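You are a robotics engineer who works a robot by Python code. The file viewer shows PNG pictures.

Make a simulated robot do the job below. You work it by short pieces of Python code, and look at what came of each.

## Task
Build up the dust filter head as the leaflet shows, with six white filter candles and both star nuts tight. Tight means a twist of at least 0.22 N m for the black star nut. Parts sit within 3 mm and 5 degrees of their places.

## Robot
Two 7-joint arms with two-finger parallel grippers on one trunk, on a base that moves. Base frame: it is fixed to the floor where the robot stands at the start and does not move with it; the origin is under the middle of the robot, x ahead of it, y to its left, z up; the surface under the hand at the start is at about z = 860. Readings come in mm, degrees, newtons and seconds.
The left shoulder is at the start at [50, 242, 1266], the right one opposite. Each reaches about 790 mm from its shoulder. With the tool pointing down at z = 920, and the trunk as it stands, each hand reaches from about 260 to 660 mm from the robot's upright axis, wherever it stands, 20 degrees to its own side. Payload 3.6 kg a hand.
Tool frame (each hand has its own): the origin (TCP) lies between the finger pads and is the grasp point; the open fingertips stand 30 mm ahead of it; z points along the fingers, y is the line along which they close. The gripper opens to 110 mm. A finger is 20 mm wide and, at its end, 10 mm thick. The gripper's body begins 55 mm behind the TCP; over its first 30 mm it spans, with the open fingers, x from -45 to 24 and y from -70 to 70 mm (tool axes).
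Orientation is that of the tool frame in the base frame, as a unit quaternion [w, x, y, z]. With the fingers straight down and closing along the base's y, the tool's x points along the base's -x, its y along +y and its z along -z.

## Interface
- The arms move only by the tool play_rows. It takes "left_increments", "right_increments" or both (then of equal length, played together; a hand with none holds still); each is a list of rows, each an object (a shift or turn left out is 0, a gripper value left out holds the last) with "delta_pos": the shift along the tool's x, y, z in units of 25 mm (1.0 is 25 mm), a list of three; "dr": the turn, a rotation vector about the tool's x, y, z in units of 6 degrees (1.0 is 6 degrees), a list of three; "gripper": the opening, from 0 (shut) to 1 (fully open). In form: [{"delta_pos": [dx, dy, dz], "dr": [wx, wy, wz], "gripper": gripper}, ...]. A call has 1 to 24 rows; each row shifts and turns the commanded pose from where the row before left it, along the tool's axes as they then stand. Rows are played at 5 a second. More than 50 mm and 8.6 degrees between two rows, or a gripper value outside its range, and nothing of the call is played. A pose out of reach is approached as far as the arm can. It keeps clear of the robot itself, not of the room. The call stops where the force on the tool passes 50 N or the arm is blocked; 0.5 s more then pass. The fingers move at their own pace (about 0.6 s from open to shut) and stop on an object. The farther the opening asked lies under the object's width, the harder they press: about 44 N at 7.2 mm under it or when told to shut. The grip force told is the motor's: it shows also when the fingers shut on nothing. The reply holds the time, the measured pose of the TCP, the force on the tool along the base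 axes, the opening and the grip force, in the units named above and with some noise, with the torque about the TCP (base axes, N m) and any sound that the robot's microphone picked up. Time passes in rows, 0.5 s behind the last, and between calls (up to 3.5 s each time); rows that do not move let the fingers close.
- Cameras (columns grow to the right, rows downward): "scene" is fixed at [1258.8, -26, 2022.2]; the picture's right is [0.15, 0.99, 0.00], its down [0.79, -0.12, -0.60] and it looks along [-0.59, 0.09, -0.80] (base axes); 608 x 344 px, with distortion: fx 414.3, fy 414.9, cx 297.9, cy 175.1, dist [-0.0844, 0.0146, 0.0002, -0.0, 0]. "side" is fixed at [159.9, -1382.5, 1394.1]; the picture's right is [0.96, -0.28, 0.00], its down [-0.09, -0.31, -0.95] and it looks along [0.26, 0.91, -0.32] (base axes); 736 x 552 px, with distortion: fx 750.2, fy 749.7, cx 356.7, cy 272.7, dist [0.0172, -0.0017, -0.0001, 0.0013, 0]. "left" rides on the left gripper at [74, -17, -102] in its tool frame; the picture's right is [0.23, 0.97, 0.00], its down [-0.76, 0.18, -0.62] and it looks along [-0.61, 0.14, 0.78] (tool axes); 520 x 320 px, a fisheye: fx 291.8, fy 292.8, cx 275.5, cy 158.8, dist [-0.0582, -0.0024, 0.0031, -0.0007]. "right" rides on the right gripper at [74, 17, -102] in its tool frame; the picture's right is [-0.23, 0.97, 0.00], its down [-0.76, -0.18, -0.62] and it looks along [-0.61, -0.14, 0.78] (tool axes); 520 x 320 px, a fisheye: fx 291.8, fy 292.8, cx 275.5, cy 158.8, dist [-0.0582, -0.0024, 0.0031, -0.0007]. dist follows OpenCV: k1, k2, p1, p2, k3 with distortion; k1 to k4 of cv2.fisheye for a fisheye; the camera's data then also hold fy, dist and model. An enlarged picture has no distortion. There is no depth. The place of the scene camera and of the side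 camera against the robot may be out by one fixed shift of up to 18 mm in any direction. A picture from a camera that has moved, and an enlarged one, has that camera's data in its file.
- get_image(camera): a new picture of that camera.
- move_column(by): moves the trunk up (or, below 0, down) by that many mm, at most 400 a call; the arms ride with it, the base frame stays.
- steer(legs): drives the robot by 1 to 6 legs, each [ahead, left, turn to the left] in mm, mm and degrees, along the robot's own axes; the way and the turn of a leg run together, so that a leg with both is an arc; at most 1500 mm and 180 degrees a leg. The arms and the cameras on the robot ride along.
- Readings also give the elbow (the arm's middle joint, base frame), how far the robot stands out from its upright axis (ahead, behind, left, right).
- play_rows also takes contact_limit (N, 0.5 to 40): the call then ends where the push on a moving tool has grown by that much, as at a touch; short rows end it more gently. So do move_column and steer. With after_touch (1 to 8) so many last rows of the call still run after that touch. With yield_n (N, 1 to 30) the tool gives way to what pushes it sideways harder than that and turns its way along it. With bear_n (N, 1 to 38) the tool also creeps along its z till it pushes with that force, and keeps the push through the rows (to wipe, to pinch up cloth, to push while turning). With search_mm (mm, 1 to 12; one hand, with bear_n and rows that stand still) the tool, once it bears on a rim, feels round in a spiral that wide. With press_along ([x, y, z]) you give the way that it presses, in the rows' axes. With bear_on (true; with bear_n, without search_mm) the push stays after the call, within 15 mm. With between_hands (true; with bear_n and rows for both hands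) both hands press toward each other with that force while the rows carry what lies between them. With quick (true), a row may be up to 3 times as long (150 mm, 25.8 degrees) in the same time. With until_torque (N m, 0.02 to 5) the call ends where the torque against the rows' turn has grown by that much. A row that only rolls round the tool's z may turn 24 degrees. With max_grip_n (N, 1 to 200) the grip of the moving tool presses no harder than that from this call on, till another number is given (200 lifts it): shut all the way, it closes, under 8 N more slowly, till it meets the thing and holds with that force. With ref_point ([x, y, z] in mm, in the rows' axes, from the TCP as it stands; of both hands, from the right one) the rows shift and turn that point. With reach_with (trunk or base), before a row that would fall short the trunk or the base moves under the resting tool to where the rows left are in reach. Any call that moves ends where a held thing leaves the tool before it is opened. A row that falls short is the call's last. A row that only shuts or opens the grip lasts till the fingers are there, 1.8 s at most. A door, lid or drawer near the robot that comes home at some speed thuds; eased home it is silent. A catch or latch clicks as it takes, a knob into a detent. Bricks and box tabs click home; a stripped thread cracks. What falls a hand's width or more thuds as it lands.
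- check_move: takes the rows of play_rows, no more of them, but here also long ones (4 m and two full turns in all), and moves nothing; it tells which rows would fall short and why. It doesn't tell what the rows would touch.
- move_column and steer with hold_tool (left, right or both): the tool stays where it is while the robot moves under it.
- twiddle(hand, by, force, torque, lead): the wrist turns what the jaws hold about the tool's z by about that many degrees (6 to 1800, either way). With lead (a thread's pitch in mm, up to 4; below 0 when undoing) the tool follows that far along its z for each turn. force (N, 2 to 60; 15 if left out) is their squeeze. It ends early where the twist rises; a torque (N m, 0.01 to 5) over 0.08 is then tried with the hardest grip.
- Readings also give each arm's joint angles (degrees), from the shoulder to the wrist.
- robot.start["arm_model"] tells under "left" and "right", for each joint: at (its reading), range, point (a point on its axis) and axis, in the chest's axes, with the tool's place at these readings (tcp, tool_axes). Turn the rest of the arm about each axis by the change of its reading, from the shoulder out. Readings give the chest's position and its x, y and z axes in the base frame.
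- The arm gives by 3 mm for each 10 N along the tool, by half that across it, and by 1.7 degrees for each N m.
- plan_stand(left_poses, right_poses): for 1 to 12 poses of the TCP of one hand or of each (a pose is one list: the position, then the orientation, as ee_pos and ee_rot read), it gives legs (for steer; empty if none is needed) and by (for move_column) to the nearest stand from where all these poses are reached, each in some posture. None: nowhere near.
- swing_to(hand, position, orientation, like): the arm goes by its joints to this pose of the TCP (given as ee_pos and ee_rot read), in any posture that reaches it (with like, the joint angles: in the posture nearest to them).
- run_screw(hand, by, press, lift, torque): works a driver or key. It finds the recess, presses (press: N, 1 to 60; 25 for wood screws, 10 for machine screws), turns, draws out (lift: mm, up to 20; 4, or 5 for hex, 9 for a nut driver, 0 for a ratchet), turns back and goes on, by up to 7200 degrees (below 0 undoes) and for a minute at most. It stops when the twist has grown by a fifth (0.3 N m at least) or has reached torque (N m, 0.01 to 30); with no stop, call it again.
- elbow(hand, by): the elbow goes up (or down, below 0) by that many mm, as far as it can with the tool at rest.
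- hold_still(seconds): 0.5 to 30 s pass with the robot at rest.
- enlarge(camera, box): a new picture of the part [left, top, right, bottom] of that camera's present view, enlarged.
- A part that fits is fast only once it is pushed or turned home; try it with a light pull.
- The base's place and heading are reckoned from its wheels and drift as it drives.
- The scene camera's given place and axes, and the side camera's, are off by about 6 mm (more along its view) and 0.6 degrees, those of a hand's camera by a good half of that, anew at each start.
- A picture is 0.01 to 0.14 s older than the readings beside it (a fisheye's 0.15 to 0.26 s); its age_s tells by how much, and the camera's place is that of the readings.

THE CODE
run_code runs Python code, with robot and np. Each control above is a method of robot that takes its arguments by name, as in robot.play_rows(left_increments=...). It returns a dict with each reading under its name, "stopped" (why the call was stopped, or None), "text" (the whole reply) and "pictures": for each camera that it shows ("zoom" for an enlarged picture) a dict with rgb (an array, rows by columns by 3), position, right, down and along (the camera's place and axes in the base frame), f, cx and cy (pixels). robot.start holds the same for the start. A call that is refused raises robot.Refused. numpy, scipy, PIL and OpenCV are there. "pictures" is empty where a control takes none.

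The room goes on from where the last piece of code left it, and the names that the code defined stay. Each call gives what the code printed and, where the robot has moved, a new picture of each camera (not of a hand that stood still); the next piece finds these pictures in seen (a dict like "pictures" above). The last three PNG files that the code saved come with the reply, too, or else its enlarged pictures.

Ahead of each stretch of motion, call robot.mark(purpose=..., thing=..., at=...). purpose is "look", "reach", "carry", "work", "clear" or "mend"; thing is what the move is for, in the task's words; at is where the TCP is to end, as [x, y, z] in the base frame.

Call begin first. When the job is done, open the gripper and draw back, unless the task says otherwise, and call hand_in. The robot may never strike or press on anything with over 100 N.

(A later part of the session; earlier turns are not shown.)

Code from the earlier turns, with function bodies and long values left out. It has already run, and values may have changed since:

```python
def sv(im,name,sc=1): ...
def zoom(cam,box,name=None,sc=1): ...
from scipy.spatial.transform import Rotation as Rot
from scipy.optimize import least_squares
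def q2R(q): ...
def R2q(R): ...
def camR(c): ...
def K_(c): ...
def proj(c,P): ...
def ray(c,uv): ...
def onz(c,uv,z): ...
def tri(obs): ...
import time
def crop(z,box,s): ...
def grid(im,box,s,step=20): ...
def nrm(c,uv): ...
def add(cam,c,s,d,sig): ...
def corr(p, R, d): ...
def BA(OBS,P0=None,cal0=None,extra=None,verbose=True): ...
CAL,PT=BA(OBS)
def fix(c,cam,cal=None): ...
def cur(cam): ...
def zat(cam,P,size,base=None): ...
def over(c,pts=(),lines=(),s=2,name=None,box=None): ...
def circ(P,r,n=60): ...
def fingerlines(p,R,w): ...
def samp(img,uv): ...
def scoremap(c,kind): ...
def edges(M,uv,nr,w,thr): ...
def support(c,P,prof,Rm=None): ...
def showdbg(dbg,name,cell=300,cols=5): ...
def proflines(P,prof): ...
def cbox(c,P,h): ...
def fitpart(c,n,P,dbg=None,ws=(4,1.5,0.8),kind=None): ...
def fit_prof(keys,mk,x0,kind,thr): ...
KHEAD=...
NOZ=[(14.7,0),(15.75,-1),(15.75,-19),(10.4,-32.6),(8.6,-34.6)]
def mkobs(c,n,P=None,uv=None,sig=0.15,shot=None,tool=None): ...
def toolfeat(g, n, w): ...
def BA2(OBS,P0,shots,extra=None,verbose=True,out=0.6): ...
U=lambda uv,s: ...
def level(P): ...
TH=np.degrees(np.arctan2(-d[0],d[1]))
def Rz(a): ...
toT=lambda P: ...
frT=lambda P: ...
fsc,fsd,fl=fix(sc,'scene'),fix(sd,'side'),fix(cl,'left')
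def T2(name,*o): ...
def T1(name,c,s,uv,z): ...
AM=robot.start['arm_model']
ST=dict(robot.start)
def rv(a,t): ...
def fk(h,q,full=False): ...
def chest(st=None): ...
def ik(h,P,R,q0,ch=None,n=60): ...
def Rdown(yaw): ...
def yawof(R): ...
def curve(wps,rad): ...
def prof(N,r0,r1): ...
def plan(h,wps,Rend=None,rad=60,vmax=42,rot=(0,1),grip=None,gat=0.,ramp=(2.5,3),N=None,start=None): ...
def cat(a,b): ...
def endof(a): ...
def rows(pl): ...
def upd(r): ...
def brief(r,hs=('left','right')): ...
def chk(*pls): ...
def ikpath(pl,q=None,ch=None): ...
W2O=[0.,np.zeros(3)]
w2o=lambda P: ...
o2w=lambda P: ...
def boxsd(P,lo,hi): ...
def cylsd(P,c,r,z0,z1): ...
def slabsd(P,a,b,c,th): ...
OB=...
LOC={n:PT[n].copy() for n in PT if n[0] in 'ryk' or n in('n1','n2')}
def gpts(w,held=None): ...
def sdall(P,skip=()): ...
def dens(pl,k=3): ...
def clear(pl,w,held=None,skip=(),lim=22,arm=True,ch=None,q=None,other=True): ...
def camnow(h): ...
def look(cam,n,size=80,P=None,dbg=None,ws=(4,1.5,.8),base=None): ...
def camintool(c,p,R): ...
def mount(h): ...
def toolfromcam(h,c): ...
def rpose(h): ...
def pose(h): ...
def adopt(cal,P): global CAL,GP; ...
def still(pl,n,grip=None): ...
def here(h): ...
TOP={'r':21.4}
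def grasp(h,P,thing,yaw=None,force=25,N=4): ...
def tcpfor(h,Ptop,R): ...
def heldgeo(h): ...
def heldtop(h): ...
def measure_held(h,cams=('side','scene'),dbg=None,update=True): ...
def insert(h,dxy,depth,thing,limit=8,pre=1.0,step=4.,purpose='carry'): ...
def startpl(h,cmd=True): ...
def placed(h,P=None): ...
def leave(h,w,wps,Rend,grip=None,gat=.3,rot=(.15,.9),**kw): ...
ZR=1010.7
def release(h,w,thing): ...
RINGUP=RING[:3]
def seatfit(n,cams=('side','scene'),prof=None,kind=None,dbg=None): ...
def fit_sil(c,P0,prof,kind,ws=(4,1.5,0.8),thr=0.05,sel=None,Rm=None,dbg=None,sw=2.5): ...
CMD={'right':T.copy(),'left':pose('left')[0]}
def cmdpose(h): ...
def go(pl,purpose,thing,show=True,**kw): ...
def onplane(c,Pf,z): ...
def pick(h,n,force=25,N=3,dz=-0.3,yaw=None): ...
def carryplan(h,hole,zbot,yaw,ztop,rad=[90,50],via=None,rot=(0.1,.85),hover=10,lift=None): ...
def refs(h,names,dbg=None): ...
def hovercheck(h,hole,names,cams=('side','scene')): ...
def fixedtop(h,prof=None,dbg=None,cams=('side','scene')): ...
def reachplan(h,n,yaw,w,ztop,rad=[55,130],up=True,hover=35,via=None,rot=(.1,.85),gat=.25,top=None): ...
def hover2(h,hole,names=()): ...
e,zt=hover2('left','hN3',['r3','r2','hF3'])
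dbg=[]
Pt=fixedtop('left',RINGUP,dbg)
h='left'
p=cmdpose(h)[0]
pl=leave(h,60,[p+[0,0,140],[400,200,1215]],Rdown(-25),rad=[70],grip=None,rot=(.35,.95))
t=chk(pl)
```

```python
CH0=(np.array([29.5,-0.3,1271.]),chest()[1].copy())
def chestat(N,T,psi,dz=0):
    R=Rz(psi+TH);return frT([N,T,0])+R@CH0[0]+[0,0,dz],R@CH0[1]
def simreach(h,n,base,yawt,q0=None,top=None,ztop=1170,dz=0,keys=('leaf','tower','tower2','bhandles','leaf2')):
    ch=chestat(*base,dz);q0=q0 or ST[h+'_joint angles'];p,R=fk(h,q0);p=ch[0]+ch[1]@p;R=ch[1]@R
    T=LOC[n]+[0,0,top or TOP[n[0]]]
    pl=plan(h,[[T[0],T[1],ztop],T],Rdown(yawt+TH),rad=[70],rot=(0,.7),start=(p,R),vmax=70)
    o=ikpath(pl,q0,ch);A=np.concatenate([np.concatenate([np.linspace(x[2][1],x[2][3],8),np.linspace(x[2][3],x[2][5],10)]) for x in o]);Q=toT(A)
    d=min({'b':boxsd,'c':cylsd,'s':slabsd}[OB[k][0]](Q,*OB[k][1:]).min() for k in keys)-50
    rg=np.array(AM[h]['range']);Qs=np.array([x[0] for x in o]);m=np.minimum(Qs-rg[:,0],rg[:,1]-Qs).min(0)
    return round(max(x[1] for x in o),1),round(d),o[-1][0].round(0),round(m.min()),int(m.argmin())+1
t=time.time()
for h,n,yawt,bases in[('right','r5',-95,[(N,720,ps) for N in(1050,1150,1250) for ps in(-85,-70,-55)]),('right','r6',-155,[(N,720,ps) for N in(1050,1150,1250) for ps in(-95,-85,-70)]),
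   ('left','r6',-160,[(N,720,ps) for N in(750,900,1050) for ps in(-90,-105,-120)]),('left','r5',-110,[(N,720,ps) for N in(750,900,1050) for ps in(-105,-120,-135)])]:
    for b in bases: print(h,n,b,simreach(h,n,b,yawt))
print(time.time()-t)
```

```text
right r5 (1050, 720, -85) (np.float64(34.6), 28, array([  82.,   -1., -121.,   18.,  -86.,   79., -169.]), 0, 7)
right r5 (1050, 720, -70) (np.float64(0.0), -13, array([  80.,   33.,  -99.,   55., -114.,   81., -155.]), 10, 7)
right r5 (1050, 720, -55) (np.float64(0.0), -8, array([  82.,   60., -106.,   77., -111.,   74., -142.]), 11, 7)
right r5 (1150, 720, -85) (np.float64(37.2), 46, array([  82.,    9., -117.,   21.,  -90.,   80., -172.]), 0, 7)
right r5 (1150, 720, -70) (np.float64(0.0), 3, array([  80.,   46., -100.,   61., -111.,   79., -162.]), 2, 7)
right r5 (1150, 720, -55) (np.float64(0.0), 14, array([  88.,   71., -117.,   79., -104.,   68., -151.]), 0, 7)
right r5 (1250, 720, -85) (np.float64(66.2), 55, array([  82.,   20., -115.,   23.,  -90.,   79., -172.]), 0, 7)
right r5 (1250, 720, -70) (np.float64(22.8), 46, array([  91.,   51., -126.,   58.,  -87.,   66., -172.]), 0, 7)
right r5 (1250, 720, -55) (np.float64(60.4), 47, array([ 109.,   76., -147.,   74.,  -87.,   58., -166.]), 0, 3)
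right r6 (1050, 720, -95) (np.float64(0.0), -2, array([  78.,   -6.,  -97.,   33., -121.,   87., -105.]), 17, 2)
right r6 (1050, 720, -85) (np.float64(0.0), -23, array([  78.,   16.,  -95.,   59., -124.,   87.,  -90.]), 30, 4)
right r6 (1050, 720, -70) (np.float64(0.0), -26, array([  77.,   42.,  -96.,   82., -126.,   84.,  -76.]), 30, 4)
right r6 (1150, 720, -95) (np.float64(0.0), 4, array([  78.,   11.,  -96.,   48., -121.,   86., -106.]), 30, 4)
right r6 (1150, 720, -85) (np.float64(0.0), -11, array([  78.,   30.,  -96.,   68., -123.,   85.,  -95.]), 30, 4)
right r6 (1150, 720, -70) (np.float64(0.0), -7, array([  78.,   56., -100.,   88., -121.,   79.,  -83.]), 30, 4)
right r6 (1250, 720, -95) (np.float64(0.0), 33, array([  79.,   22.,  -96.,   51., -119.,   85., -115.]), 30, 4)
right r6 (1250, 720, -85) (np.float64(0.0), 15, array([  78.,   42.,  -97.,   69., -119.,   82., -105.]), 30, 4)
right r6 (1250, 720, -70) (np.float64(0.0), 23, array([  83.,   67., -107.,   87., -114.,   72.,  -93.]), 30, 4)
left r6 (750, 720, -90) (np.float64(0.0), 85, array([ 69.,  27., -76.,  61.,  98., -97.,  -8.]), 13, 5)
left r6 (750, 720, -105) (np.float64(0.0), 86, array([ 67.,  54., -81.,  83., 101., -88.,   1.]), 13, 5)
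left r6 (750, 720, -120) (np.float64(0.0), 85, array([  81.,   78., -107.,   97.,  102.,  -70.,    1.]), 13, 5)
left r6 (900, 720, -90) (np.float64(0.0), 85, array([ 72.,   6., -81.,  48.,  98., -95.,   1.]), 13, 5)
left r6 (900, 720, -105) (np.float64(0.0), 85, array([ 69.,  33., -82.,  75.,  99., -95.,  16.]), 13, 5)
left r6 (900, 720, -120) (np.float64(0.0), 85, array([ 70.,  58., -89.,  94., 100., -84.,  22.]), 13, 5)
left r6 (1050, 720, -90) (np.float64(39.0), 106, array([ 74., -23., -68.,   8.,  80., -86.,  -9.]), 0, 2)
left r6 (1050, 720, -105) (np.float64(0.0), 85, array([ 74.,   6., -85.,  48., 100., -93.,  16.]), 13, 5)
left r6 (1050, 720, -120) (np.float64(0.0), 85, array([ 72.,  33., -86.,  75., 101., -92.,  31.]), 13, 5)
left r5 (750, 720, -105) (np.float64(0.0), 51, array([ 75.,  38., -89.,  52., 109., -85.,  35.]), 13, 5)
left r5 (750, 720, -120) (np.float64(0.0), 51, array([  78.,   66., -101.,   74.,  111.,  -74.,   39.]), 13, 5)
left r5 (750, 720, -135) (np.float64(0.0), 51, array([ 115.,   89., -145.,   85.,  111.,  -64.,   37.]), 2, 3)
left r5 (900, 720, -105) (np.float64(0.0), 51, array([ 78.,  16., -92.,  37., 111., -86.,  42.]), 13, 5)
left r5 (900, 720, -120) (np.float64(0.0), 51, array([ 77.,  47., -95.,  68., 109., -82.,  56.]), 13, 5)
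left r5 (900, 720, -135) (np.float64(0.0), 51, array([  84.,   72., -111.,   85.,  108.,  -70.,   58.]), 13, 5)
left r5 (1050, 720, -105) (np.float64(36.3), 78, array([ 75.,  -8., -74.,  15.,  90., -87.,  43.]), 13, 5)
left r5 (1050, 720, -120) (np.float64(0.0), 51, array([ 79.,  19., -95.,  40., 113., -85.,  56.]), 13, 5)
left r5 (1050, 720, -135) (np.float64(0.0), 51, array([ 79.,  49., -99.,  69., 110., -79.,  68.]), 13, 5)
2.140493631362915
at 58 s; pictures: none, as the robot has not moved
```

```python
def swivel(h,q,by):
    q=np.array(q,float);P,R=fk(h,q);z0=fk(h,q,True)[2][3][2];rg=np.array(AM[h]['range'])
    for _ in range(200):
        p,r,pts,ax=fk(h,q,True)
        if (pts[3][2]-z0)*np.sign(by)>=abs(by): break
        J=np.r_[np.cross(ax,p-pts).T,200*ax.T];nv=np.linalg.svd(J)[2][-1]
        g=np.array([np.cross(ax[i],pts[3]-pts[i])[2] if i<3 else 0 for i in range(7)])@nv
        q2=q+nv*np.sign(g*by)*2
        if (q2<rg[:,0]+3).any() or (q2>rg[:,1]-3).any() or abs(g)<5: break
        q=ik(h,P,R,q2,(np.zeros(3),np.eye(3)))[0]
    return q,fk(h,q,True)[2][3][2]-z0
for by in(50,100,140):
    q,got=swivel('right',ST['right_joint angles'],by);print('elbow up',round(got),q.round(0))
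    for n,yawt,bases in[('r5',-100,[(1000,720,-65),(1100,720,-65),(1150,720,-72)]),('r6',-155,[(1000,720,-80),(1100,720,-80),(1150,720,-90)])]:
        for b in bases: print('  ',n,b,simreach('right',n,b,yawt,q0=q))
for dz in(100,150):
    for n,yawt,bases in[('r5',-100,[(1100,720,-60),(1200,720,-55)]),('r6',-155,[(1100,720,-80),(1200,720,-75),(1250,720,-75)])]:
        for b in bases: print(dz,n,b,simreach('right',n,b,yawt,dz=dz))
for b in[(1300,700,-90),(1300,700,-80),(1350,680,-90),(1350,680,-80),(1400,620,-100)]: print('r6',b,simreach('right','r6',b,-160),'r5',simreach('right','r5',b,-115))
```

```text
elbow up 50 [ 141.   54. -122.  114.  -97.  105. -137.]
Traceback (most recent call last):
  File "code46", line 16, in <module>
    for b in bases: print('  ',n,b,simreach('right',n,b,yawt,q0=q))
                                   ~~~~~~~~^^^^^^^^^^^^^^^^^^^^^^^
  File "code45", line 6, in simreach
    ch=chestat(*base,dz);q0=q0 or ST[h+'_joint angles'];p,R=fk(h,q0);p=ch[0]+ch[1]@p;R=ch[1]@R
                            ^^^^^^^^^^^^^^^^^^^^^^^^^^^
ValueError: The truth value of an array with more than one element is ambiguous. Use a.any() or a.all()
at 58 s; pictures: none, as the robot has not moved
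```

```python
for by in(50,100,140):
    q,got=swivel('right',ST['right_joint angles'],by);print('elbow up',round(got),q.round(0))
    for n,yawt,bases in[('r5',-100,[(1000,720,-65),(1100,720,-65),(1150,720,-72)]),('r6',-155,[(1000,720,-80),(1100,720,-80),(1150,720,-90)])]:
        for b in bases: print('  ',n,b,simreach('right',n,b,yawt,q0=list(q)))
for dz in(100,150):
    for n,yawt,bases in[('r5',-100,[(1100,720,-60),(1200,720,-55)]),('r6',-155,[(1100,720,-80),(1200,720,-75),(1250,720,-75)])]:
        for b in bases: print(dz,n,b,simreach('right',n,b,yawt,dz=dz))
for b in[(1300,700,-90),(1300,700,-80),(1350,680,-90),(1350,680,-80),(1400,620,-100)]: print('r6',b,simreach('right','r6',b,-160),'r5',simreach('right','r5',b,-115))
```

```text
elbow up 50 [ 141.   54. -122.  114.  -97.  105. -137.]
   r5 (1000, 720, -65) (np.float64(0.0), 0, array([  89.,   32., -121.,   58.,  -94.,   70., -141.]), 21, 7)
   r5 (1100, 720, -65) (np.float64(0.0), 13, array([  92.,   46., -124.,   67.,  -94.,   67., -146.]), 14, 7)
   r5 (1150, 720, -72) (np.float64(0.0), 23, array([  90.,   39., -122.,   57.,  -92.,   69., -156.]), 8, 7)
   r6 (1000, 720, -80) (np.float64(0.0), 0, array([  89.,   13., -119.,   61.,  -99.,   72.,  -79.]), 25, 3)
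   r6 (1100, 720, -80) (np.float64(0.0), 11, array([  91.,   28., -120.,   72., -102.,   69.,  -81.]), 25, 3)
   r6 (1150, 720, -90) (np.float64(0.0), 23, array([  89.,   18., -119.,   59.,  -98.,   72.,  -95.]), 25, 3)
elbow up 102 [ 155.   46. -142.  114.  -81.   90. -137.]
   r5 (1000, 720, -65) (np.float64(0.0), 16, array([  96.,   27., -139.,   58.,  -74.,   61., -142.]), 5, 3)
   r5 (1100, 720, -65) (np.float64(0.0), 29, array([ 100.,   40., -142.,   67.,  -76.,   57., -147.]), 2, 3)
   r5 (1150, 720, -72) (np.float64(0.0), 37, array([  97.,   34., -140.,   57.,  -73.,   60., -158.]), 3, 3)
   r6 (1000, 720, -80) (np.float64(0.0), 27, array([  98.,    6., -140.,   61.,  -73.,   59.,  -80.]), 5, 3)
   r6 (1100, 720, -80) (np.float64(0.0), 39, array([ 101.,   21., -141.,   72.,  -78.,   54.,  -81.]), 5, 3)
   r6 (1150, 720, -90) (np.float64(0.0), 48, array([  97.,   12., -139.,   59.,  -73.,   60.,  -96.]), 5, 3)
elbow up 105 [ 156.   45. -143.  114.  -80.   89. -137.]
   r5 (1000, 720, -65) (np.float64(0.0), 17, array([  97.,   26., -140.,   58.,  -73.,   60., -142.]), 4, 3)
   r5 (1100, 720, -65) (np.float64(0.0), 30, array([ 101.,   40., -143.,   67.,  -75.,   56., -147.]), 1, 3)
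   r5 (1150, 720, -72) (np.float64(0.0), 38, array([  97.,   34., -142.,   57.,  -71.,   60., -158.]), 2, 3)
   r6 (1000, 720, -80) (np.float64(0.0), 29, array([  98.,    5., -142.,   61.,  -70.,   58.,  -80.]), 4, 3)
   r6 (1100, 720, -80) (np.float64(0.0), 40, array([ 101.,   20., -143.,   72.,  -76.,   53.,  -81.]), 4, 3)
   r6 (1150, 720, -90) (np.float64(0.0), 49, array([  97.,   11., -141.,   59.,  -71.,   59.,  -97.]), 4, 3)
100 r5 (1100, 720, -60) (np.float64(0.0), 26, array([  68.,   47., -103.,   55., -104.,   63., -148.]), 19, 7)
100 r5 (1200, 720, -55) (np.float64(0.0), 51, array([  72.,   63., -119.,   60.,  -84.,   50., -157.]), 7, 7)
100 r6 (1100, 720, -80) (np.float64(0.0), 18, array([  67.,   24.,  -95.,   54., -123.,   74.,  -91.]), 30, 4)
100 r6 (1200, 720, -75) (np.float64(0.0), 36, array([  67.,   45.,  -98.,   66., -117.,   67.,  -92.]), 30, 4)
100 r6 (1250, 720, -75) (np.float64(0.0), 50, array([  67.,   49., -100.,   65., -112.,   63.,  -98.]), 30, 4)
150 r5 (1100, 720, -60) (np.float64(0.0), 42, array([  61.,   39., -100.,   39.,  -98.,   59., -156.]), 16, 7)
150 r5 (1200, 720, -55) (np.float64(0.0), 51, array([  61.,   55., -114.,   46.,  -75.,   48., -165.]), 7, 7)
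150 r6 (1100, 720, -80) (np.float64(0.0), 43, array([  61.,   16.,  -93.,   37., -120.,   68.,  -98.]), 30, 4)
150 r6 (1200, 720, -75) (np.float64(0.0), 53, array([  61.,   38.,  -97.,   54., -113.,   61.,  -97.]), 30, 4)
150 r6 (1250, 720, -75) (np.float64(0.0), 66, array([  61.,   42.,  -98.,   52., -107.,   58., -103.]), 30, 4)
r6 (1300, 700, -90) (np.float64(0.0), 31, array([  78.,   41.,  -96.,   66., -119.,   82., -106.]), 30, 4) r5 (np.float64(39.6), 58, array([  81.,   18., -114.,   21.,  -90.,   79., -172.]), 0, 7)
r6 (1300, 700, -80) (np.float64(0.0), 29, array([  79.,   58., -101.,   80., -116.,   77.,  -98.]), 30, 4) r5 (np.float64(0.0), 51, array([  78.,   42.,  -97.,   46., -109.,   81., -165.]), 0, 7)
r6 (1350, 680, -90) (np.float64(0.0), 47, array([  79.,   48.,  -98.,   70., -116.,   80., -109.]), 30, 7) r5 (np.float64(33.7), 53, array([  81.,   24., -113.,   22.,  -90.,   80., -172.]), 0, 7)
r6 (1350, 680, -80) (np.float64(0.0), 47, array([  82.,   65., -106.,   82., -112.,   73., -102.]), 30, 7) r5 (np.float64(5.8), 51, array([  92.,   45., -132.,   50.,  -77.,   66., -167.]), 0, 7)
r6 (1400, 620, -100) (np.float64(0.0), 62, array([  79.,   44.,  -98.,   70., -118.,   81., -115.]), 30, 7) r5 (np.float64(41.3), 53, array([  82.,   21., -115.,   26.,  -90.,   78., -172.]), 0, 7)
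at 58 s; pictures: none, as the robot has not moved
```

```python
for b in[(800,720,-100),(850,720,-100),(850,720,-105),(900,720,-105)]: print('L r6',b,simreach('left','r6',b,-160,dz=120,ztop=1200))
for b in[(1100,720,-60),(1130,720,-60),(1150,720,-58),(1150,720,-62),(1180,720,-60)]: print('R r5',b,simreach('right','r5',b,-110,dz=120,ztop=1200))
def gclear(n,yaw,w,top=None,skip=()):
    T=w2o(LOC[n]+[0,0,top or TOP[n[0]]]);R=Rdown(yaw+W2O[0]);res=[]
    for g,X in gpts(w).items():
        A=np.concatenate([X@R.T+T+[0,0,z] for z in range(0,200,10)])
        for k,d in sdall(A,(n,'table')+tuple(skip)).items():
            if d.min()<35: res.append((round(float(d.min()),1),g,k))
    return sorted(res)
for y in(-180,-165,-150,-135): print('r6',y,gclear('r6',y+TH,64))
for y in(-90,-105,-120,-135): print('r5',y,gclear('r5',y+TH,64,skip=('r6',)))
```

```text
L r6 (800, 720, -100) (np.float64(0.0), 85, array([ 59.,  28., -81.,  52.,  90., -76., -12.]), 13, 5)
L r6 (850, 720, -100) (np.float64(0.0), 85, array([ 60.,  21., -81.,  49.,  89., -77.,  -8.]), 13, 5)
L r6 (850, 720, -105) (np.float64(0.0), 85, array([ 59.,  30., -83.,  58.,  90., -76.,  -3.]), 13, 5)
L r6 (900, 720, -105) (np.float64(0.0), 85, array([ 60.,  23., -83.,  53.,  89., -77.,  -1.]), 13, 5)
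R r5 (1100, 720, -60) (np.float64(0.0), 31, array([  65.,   44., -101.,   50., -102.,   61., -141.]), 23, 7)
R r5 (1130, 720, -60) (np.float64(0.0), 38, array([  65.,   48., -103.,   50.,  -99.,   59., -143.]), 21, 7)
R r5 (1150, 720, -58) (np.float64(0.0), 42, array([  66.,   53., -107.,   53.,  -94.,   56., -143.]), 18, 7)
R r5 (1150, 720, -62) (np.float64(0.0), 42, array([  65.,   46., -102.,   47.,  -98.,   60., -147.]), 19, 7)
R r5 (1180, 720, -60) (np.float64(0.0), 48, array([  65.,   52., -106.,   50.,  -92.,   56., -149.]), 15, 7)
r6 -180 [(14.1, 'fing', 'r5'), (17.9, 'body', 'brack'), (28.3, 'fing', 'brack')]
r6 -165 [(9.4, 'body', 'brack'), (16.2, 'fing', 'brack'), (16.5, 'fing', 'r5')]
r6 -150 [(5.7, 'fing', 'brack'), (9.3, 'body', 'brack'), (23.9, 'fing', 'r5')]
r6 -135 [(-2.5, 'fing', 'brack'), (9.3, 'body', 'brack'), (34.0, 'fing', 'r5')]
r5 -90 [(8.3, 'fing', 'brack'), (9.3, 'body', 'brack'), (25.4, 'body', 'tower'), (33.2, 'wrist', 'tower')]
r5 -105 [(7.1, 'fing', 'brack'), (9.3, 'body', 'brack'), (21.8, 'body', 'tower'), (31.5, 'body', 'leafg'), (32.2, 'body', 'tower2'), (32.6, 'wrist', 'tower')]
r5 -120 [(9.2, 'fing', 'brack'), (9.3, 'body', 'brack'), (20.6, 'body', 'tower'), (21.5, 'body', 'tower2'), (31.5, 'body', 'leafg'), (32.8, 'wrist', 'tower')]
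r5 -135 [(9.3, 'body', 'brack'), (12.4, 'body', 'tower'), (14.6, 'fing', 'brack'), (23.5, 'body', 'tower2'), (28.7, 'fing', 'tower'), (33.5, 'wrist', 'tower'), (33.7, 'fing', 'sbase'), (34.0, 'fing', 'tower2')]
at 58 s; pictures: none, as the robot has not moved
```

```python
def baseT():
    x,y,hd=ST['robot x, y, heading'];P=toT(o2w([x,y,0]));return P[0],P[1],hd-W2O[0]-TH
def leg(a,b):
    # constant-twist leg from table pose a to table pose b
    th=np.radians(b[2]-a[2]);d=(Rz(-a[2])@np.array([b[0]-a[0],b[1]-a[1],0]))[:2]
    if abs(th)>1e-4: V=np.array([[np.sin(th),-(1-np.cos(th))],[1-np.cos(th),np.sin(th)]])/th;d=np.linalg.solve(V,d)
    return [round(float(d[0]),1),round(float(d[1]),1),round(float(np.degrees(th)),1)]
def trace(a,legs):
    p=np.array(a,float);out=[p.copy()]
    for l in legs:
        for k in range(60):
            p[2]+=l[2]/120;p[:2]+=(Rz(p[2])@[l[0]/60,l[1]/60,0])[:2];p[2]+=l[2]/120;out.append(p.copy())
    return np.array(out)
def basecheck(a,legs):
    tr=trace(a,legs);Q=np.c_[tr[:,:2],np.full(len(tr),850)]
    print('legs',legs,'end',tr[-1],'axis to table top %.0f, to leg/side bar %.0f, to shelf %.0f'%(boxsd(Q,*OB['table'][1:]).min(),boxsd(Q,[298,363,0],[1150,413,900]).min(),boxsd(Q,[310,110,0],[640,413,900]).min()))
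def resync():
    for h in('left','right'): CMD[h]=pose(h)[0]
def drive(ways,purpose,thing,h,**kw):
    a=baseT();W=[a]+list(ways);legs=[leg(W[i],W[i+1]) for i in range(len(ways))];basecheck(a,legs)
    p=pose(h)[0];b=ways[-1];rel=Rz(-a[2])@(toT(o2w(p))-[a[0],a[1],0]);at=w2o(frT(Rz(b[2])@rel+[b[0],b[1],0]))
    robot.mark(purpose=purpose,thing=thing,at=[round(float(x),1) for x in at])
    r=upd(robot.steer(legs=legs,**kw));brief(r);resync();print('base',np.round(baseT(),1),ST['robot x, y, heading']);return r
a=baseT();ways=[(-55,442,a[2]),(223,750,-100)]
basecheck(a,[leg(a,ways[0]),leg(ways[0],ways[1])])
robot.mark(purpose='reach',thing='blue rings behind the leaflet',at=[round(float(x),1) for x in pose('left')[0]+[0,0,120]])
r=upd(robot.move_column(by=120));brief(r);resync();print(ST['chest position'],ST['chest axes'])
assert not r['stopped']
r=drive(ways,'reach','blue rings behind the leaflet','left')
```

```text
legs [[-171.7, 407.4, 0.0], [-124.6, 437.2, -84.0]] end [222.91 750.22 -99.95] axis to table top 257, to leg/side bar 341, to shelf 322
t 60.4 stopped: None
  left [400.1, 200.3, 1335.2] yaw -25.1 lean 0.47 F [0.4, 0.1, 0.4] M [0.01, 0.04, 0.03] w 60.0 gf 0.0 q [123.5, 44.4, -105.2, 108.7, 149.8, -110.3, 72.1]
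  right [402.5, -271.3, 1333.0] yaw -25.0 lean 0.47 F [1.0, -0.2, 0.6] M [0.0, 0.01, 0.0] w 61.7 gf 0.0 q [118.3, 55.7, -99.0, 108.9, -112.5, 120.7, -143.0]
[10.2, -0.1, 1388.9] [[0.9996, 0.0, -0.0275], [0.0, 1.0, 0.0001], [0.0275, -0.0001, 0.9996]]
legs [[-171.7, 407.4, 0.0], [-124.6, 437.2, -84.0]] end [222.91 750.22 -99.95] axis to table top 257, to leg/side bar 341, to shelf 322
t 67.4 stopped: None
  left [263.1, 413.9, 1336.1] yaw -107.2 lean 0.36 F [-0.5, -0.5, -0.6] M [0.03, 0.0, -0.01] w 60.0 gf 0.1 q [123.6, 44.4, -105.1, 108.7, 149.8, -110.4, 72.1]
  right [-202.3, 347.4, 1333.9] yaw -107.1 lean 0.26 F [-0.2, 0.1, 0.0] M [-0.02, 0.02, 0.0] w 61.7 gf 0.1 q [118.4, 55.7, -99.0, 109.0, -112.4, 120.8, -143.0]
  | cut short: leg 2
base [229.2 750.5 -98.1] [12.7, 784.6, -82.0]
at 67 s; pictures: scene, right, left, side
```

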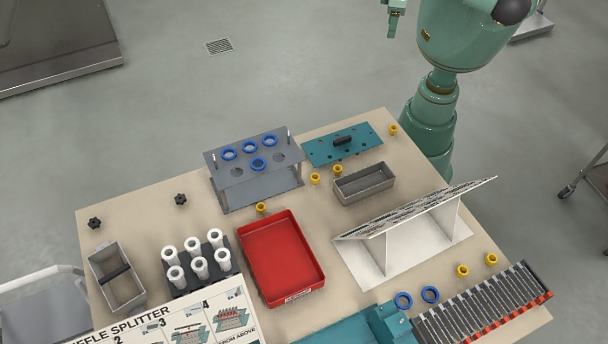

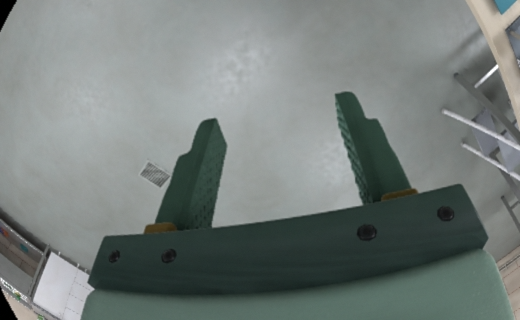

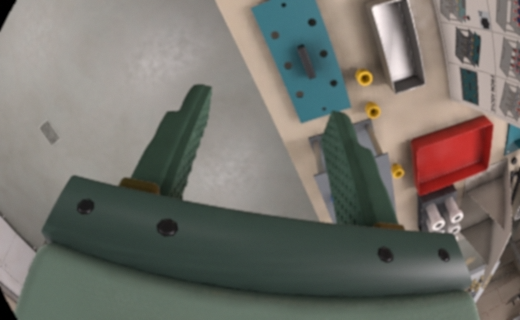

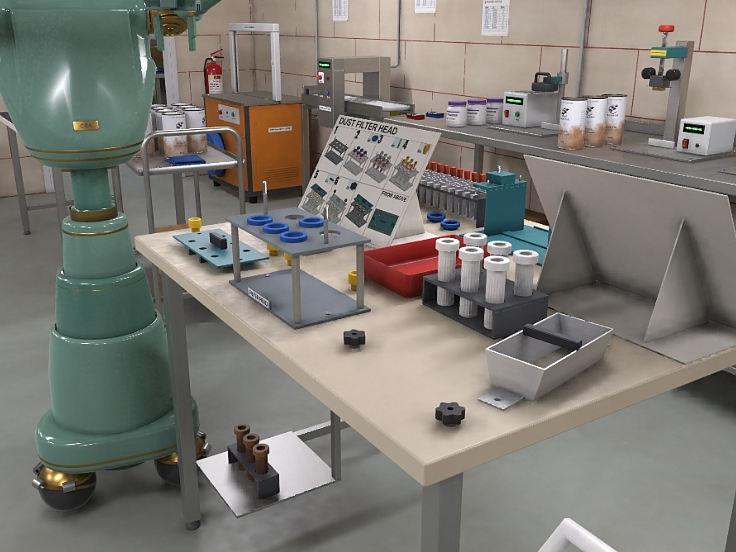

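```python
print(r['text'])
def locate(h,names,ws=(14,5,1.5,.8),size=110,apply=True,dbg=None):
    b=cur(h);A=[];B=[]
    for n in names:
        P=w2o(LOC[n] if n in LOC else PT[n]);uv=proj(fix(b,h),P)[0]
        if not(10<uv[0]<510 and -10<uv[1]<215): print('  ',n,'out of view',uv);continue
        c=zat(h,P,size,base=b)
        if n[0]=='r' and P[2]>1000: f=fit_sil(c,P,RINGUP,'blue',ws=ws,dbg=dbg)
        elif n[0]=='y' and P[2]>1000: f=fit_sil(c,P,NOZ[:3],'yellow',ws=ws,dbg=dbg)
        elif n[0]=='k': f=fit_sil(c,P,KHEAD,'rgb',ws=ws,thr=.03,dbg=dbg)
        else: f=fitpart(c,n,P,dbg,ws=ws)
        if f is None: print('  ',n,'no fit');continue
        Q=onplane(c,f[0],P[2]);print('  ',n,'seen at',(Q-P)[:2],f[1:])
        if f[3]>=45: A.append((LOC[n] if n in LOC else PT[n])[:2]);B.append(Q[:2])
    A,B=np.array(A),np.array(B)
    if len(A)==0: return
    def f(x): return np.r_[(A@Rz(x[0])[:2,:2].T+x[1:]-B).ravel()/0.5,(x[0]-W2O[0])/1.0]
    s=least_squares(f,[W2O[0],*W2O[1][:2]],loss='soft_l1');print('W2O',s.x,'res',s.fun[:-1]*.5)
    if apply: W2O[0]=s.x[0];W2O[1]=np.r_[s.x[1:],0];print('base',np.round(baseT(),1))
dbg=[];locate('left',['y1','y2','y3','y4','r2'],dbg=dbg);showdbg(dbg,'a.png',300)
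B8=fix(zoom('side',[20,380,240,545]),'side');sv(B8['rgb'],'b.png',1.6)
```

```text
clock: 67.4
left_ee_pos: [263.1, 413.9, 1336.1]
left_ee_rot: [-0.003, 0.805, 0.594, 0.001]
left_contact_force: [-0.5, -0.5, -0.6]
left_moment: [0.03, 0.0, -0.01]
left_grip_width: 60.0
left_gripper_force: 0.1
left_joint angles: [123.6, 44.4, -105.1, 108.7, 149.8, -110.4, 72.1]
left_elbow: [478.5, 605.8, 1512.1]
right_ee_pos: [-202.3, 347.4, 1333.9]
right_ee_rot: [-0.001, 0.804, 0.594, 0.002]
right_contact_force: [-0.2, 0.1, 0.0]
right_moment: [-0.02, 0.02, 0.0]
right_grip_width: 61.7
right_gripper_force: 0.1
right_joint angles: [118.4, 55.7, -99.0, 109.0, -112.4, 120.8, -143.0]
right_elbow: [-438.6, 504.7, 1475.8]
trunk travel left (down, up): [-504.0, 259.0]
robot x, y, heading: [12.7, 784.6, -82.0]
stands out: [456.0, 293.0, 510.0, 552.0]
chest position: [12.0, 772.5, 1390.2]
chest axes: [[0.137, -0.9902, -0.0269], [0.9906, 0.137, -0.0001], [0.0038, -0.0266, 0.9996]]
cut short: leg 2
   y1 no fit
   y2 seen at [ 8.16 24.55] (-0.03, 0.19, 7)
   y3 seen at [12.42 12.04] (0.12, 0.06, 89)
   y4 out of view [274.76 -33.02]
   r2 no fit
W2O [-0.   12.42 12.04] res [ 0. -0.]
base [213.9 742.4 -98.1]
at 67 s; pictures: a.png, b.png
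```

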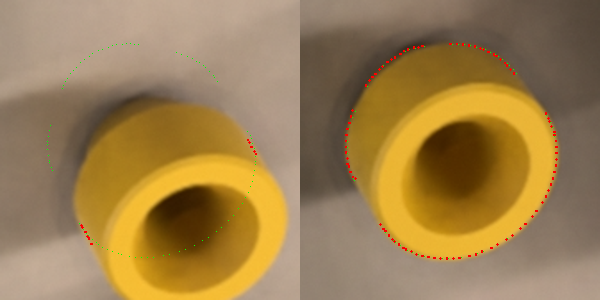

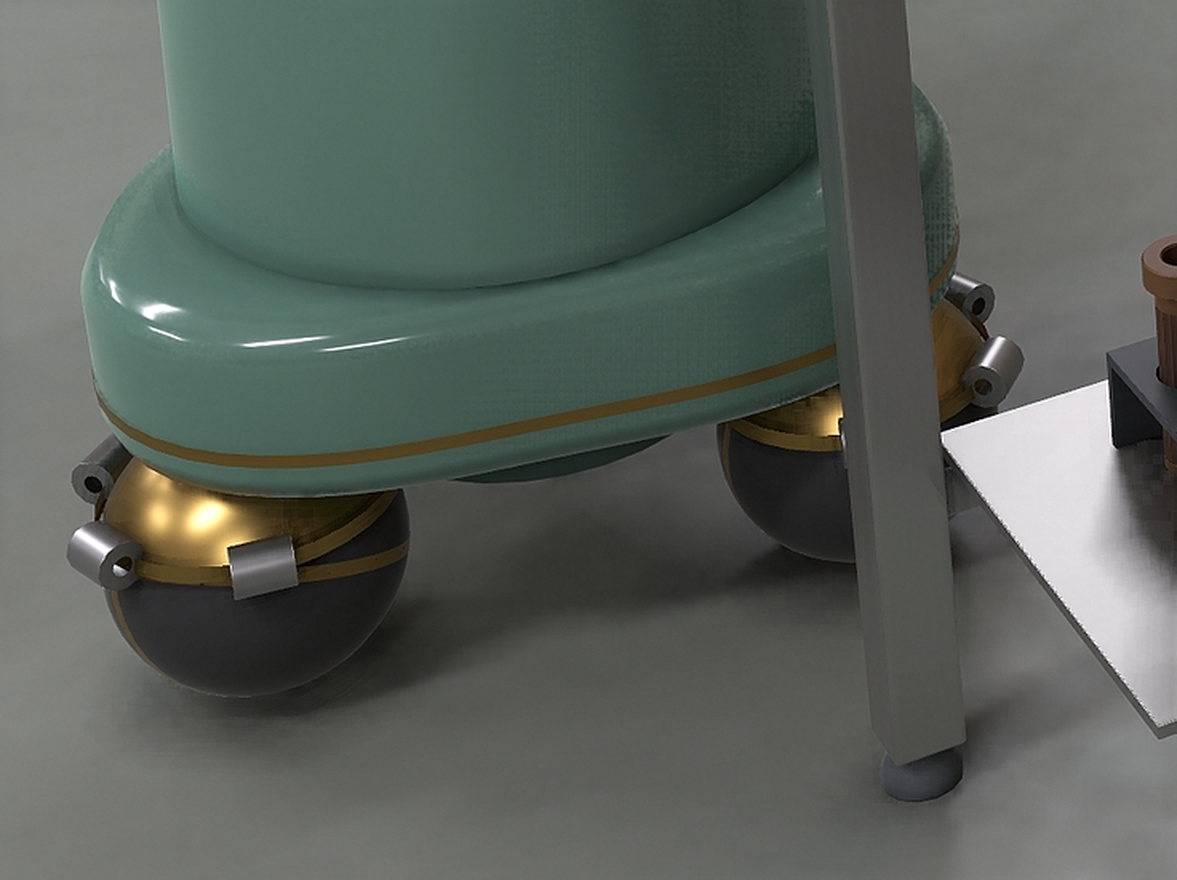

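```python
dbg=[];locate('left',['y1','y2','y3','r2','kN3','kN2'],ws=(7,3,1.5,.8),dbg=dbg);showdbg(dbg,'a.png',300)
w1=T1('wheel R',B8,1.6,(257,548),88);w2=T1('wheel L',B8,1.6,(858,424),88);b=baseT()
for w in(w1,w2): print(Rz(-b[2])@(toT(w)-[b[0],b[1],0]), 152/1.6/B8['f']*((w-B8['position'])@B8['along']))
CH0=(np.array([11.,-0.2,1390.]),Rot.from_euler('y',0.027).as_matrix())
for b in[(800,700,-100),(850,700,-100),(850,700,-105),(800,720,-103)]: print('L r6',b,simreach('left','r6',b,-170,ztop=1200))
for b in[(1100,720,-58),(1130,720,-58),(1150,720,-55),(1130,710,-60),(1170,720,-58)]: print('R r5',b,simreach('right','r5',b,-110,ztop=1200))
```

```text
y1 seen at [7.79 4.13] (0.07, 0.07, 74)
   y2 seen at [2.43 0.94] (0.02, 0.06, 86)
   y3 seen at [ 0.05 -0.01] (0.1, 0.07, 87)
   r2 no fit
   kN3 out of view [434.59 227.91]
   kN2 out of view [432.85 239.67]
W2O [ 1.66 19.61  0.04] res [ 0.11 -0.39 -0.05  0.07 -0.05  0.26]
base [232.2 749.5 -99.7]
wheel R [ 49.47 673.81  88.  ]
wheel L [370.2  613.62  88.  ]
[ 105.39 -167.31   88.  ] 83.45015843378977
[110.59 158.99  88.  ] 87.76086484326116
L r6 (800, 700, -100) (np.float64(0.0), 85, array([ 61.,  28., -94.,  53.,  97., -70., -21.]), 14, 5)
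L r6 (850, 700, -100) (np.float64(0.0), 85, array([ 61.,  21., -94.,  49.,  97., -72., -18.]), 14, 5)
L r6 (850, 700, -105) (np.float64(0.0), 85, array([ 61.,  30., -96.,  58.,  96., -69., -13.]), 14, 5)
L r6 (800, 720, -103) (np.float64(0.0), 85, array([ 61.,  29., -93.,  50.,  99., -69., -24.]), 14, 5)
R r5 (1100, 720, -58) (np.float64(0.0), 35, array([  61.,   43., -100.,   44., -100.,   62., -144.]), 21, 7)
R r5 (1130, 720, -58) (np.float64(0.0), 41, array([  61.,   47., -102.,   46.,  -97.,   60., -146.]), 19, 7)
R r5 (1150, 720, -55) (np.float64(0.0), 45, array([  62.,   54., -108.,   51.,  -90.,   55., -146.]), 17, 7)
R r5 (1130, 710, -60) (np.float64(0.0), 38, array([  62.,   45., -101.,   47.,  -99.,   61., -145.]), 20, 7)
R r5 (1170, 720, -58) (np.float64(0.0), 48, array([  61.,   50., -105.,   45.,  -91.,   58., -151.]), 15, 7)
at 67 s; pictures: a.png
```

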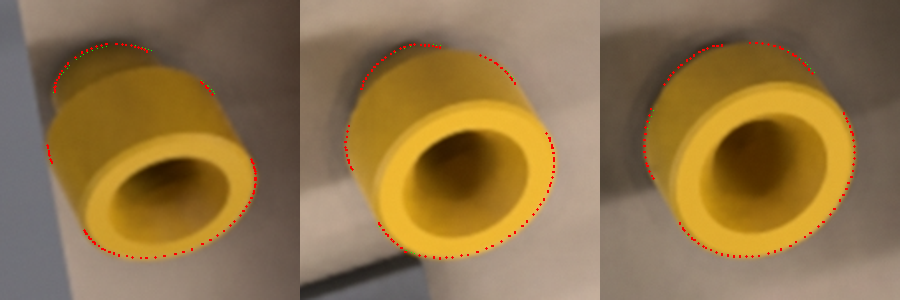

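```python
r=drive([(835,705,-101)],'reach','blue ring behind the leaflet','left')
dbg=[];locate('left',['r5','r6','y5','y6'],dbg=dbg);showdbg(dbg,'a.png',300)
```

```text
legs [[-64.7, 601.0, -1.3]] end [ 834.98  704.96 -101.02] axis to table top 263, to leg/side bar 292, to shelf 307
t 71.8 stopped: None
  left [843.4, 551.4, 1337.1] yaw -108.2 lean 0.32 F [0.4, 0.4, 0.0] M [0.01, -0.03, -0.02] w 60.0 gf 0.0 q [123.6, 44.4, -105.1, 108.7, 149.8, -110.4, 72.1]
  right [376.4, 494.5, 1333.8] yaw -108.2 lean 0.34 F [0.3, -0.1, 0.1] M [0.01, 0.0, -0.01] w 61.7 gf 0.0 q [118.5, 55.7, -99.0, 109.0, -112.4, 120.8, -143.0]
base [ 832.7  706.  -100.9] [598.0, 926.0, -83.2]
   r5 seen at [2.96 7.28] (0.07, 0.05, 86)
   r6 seen at [2.42 7.13] (0.05, 0.07, 90)
   y5 seen at [1.61 6.55] (0.04, 0.02, 42)
   y6 out of view [259.   -47.75]
W2O [ 1.98 24.52  2.4 ] res [-0.05 -0.05  0.05  0.05]
base [ 831.2  700.8 -101.2]
at 72 s; pictures: scene, right, left, side, a.png
```

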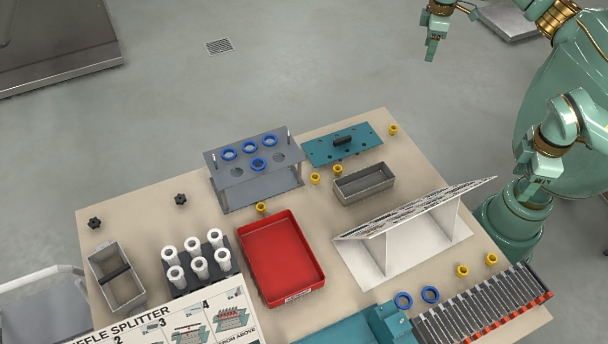

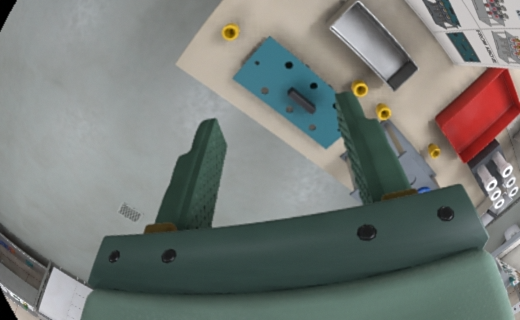

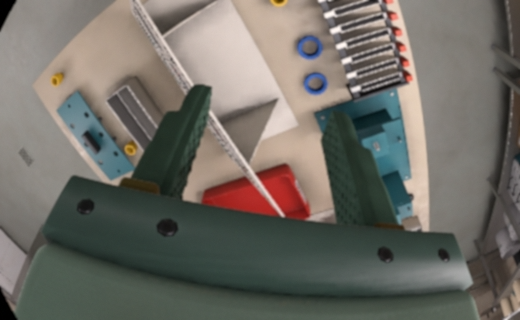

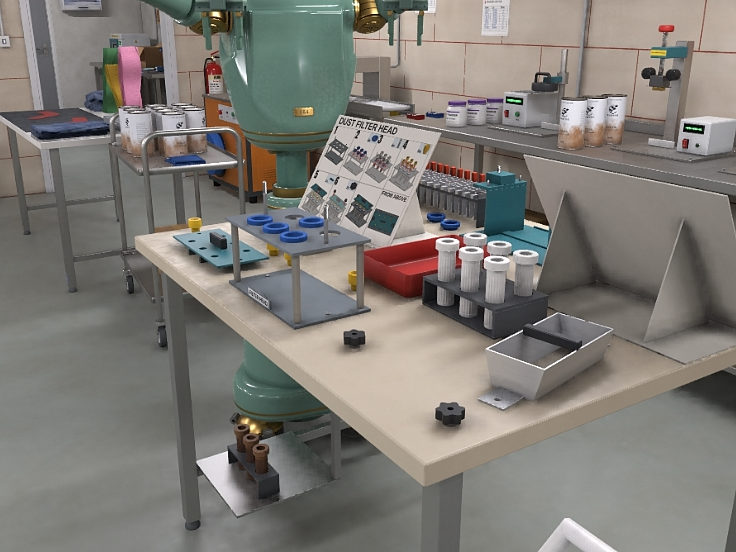

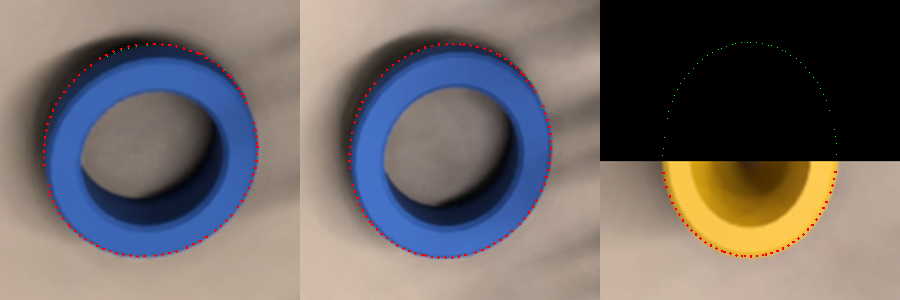

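```python
yo=lambda yt: yt+TH+W2O[0]
pl=reachplan('left','r6',yo(-174),64,1190,rad=[120],up=False,rot=(0,.6))
c1=zat('left',w2o(frT([1030,110,930])),230);c2=zat('scene',frT([1030,110,930]),180)
def boxl(lo,hi):
    L=[np.array([[lo[0],lo[1],z],[hi[0],lo[1],z],[hi[0],hi[1],z],[lo[0],hi[1],z],[lo[0],lo[1],z]]) for z in(hi[2],)];return [frT(x) for x in L]
L=boxl(*OB['brack'][1:])+boxl(*OB['tower'][1:])
over(c1,[],[w2o(x) for x in L],2,'a.png');over(c2,[],L,2.4,'b.png')
c3=zat('side',frT([1030,110,930]),150);over(c3,[],L,1.8,'c.png')
```

```text
q end [ 64.  30. -93.  61.  97. -75. -16.] ikerr 0.0
  rows 14 clear: [(346, 'hand', 'other hand', '')]
  q end [ 61.  26. -93.  53.  96. -71. -22.] ikerr 0.0
  rows 1 clear: [(13.2, 'body', 'brack', 'row 1.0'), (14.3, 'fing', 'r5', 'row 1.0')]
every row is in reach
at 72 s; pictures: scene, side, a.png, b.png, c.png
```

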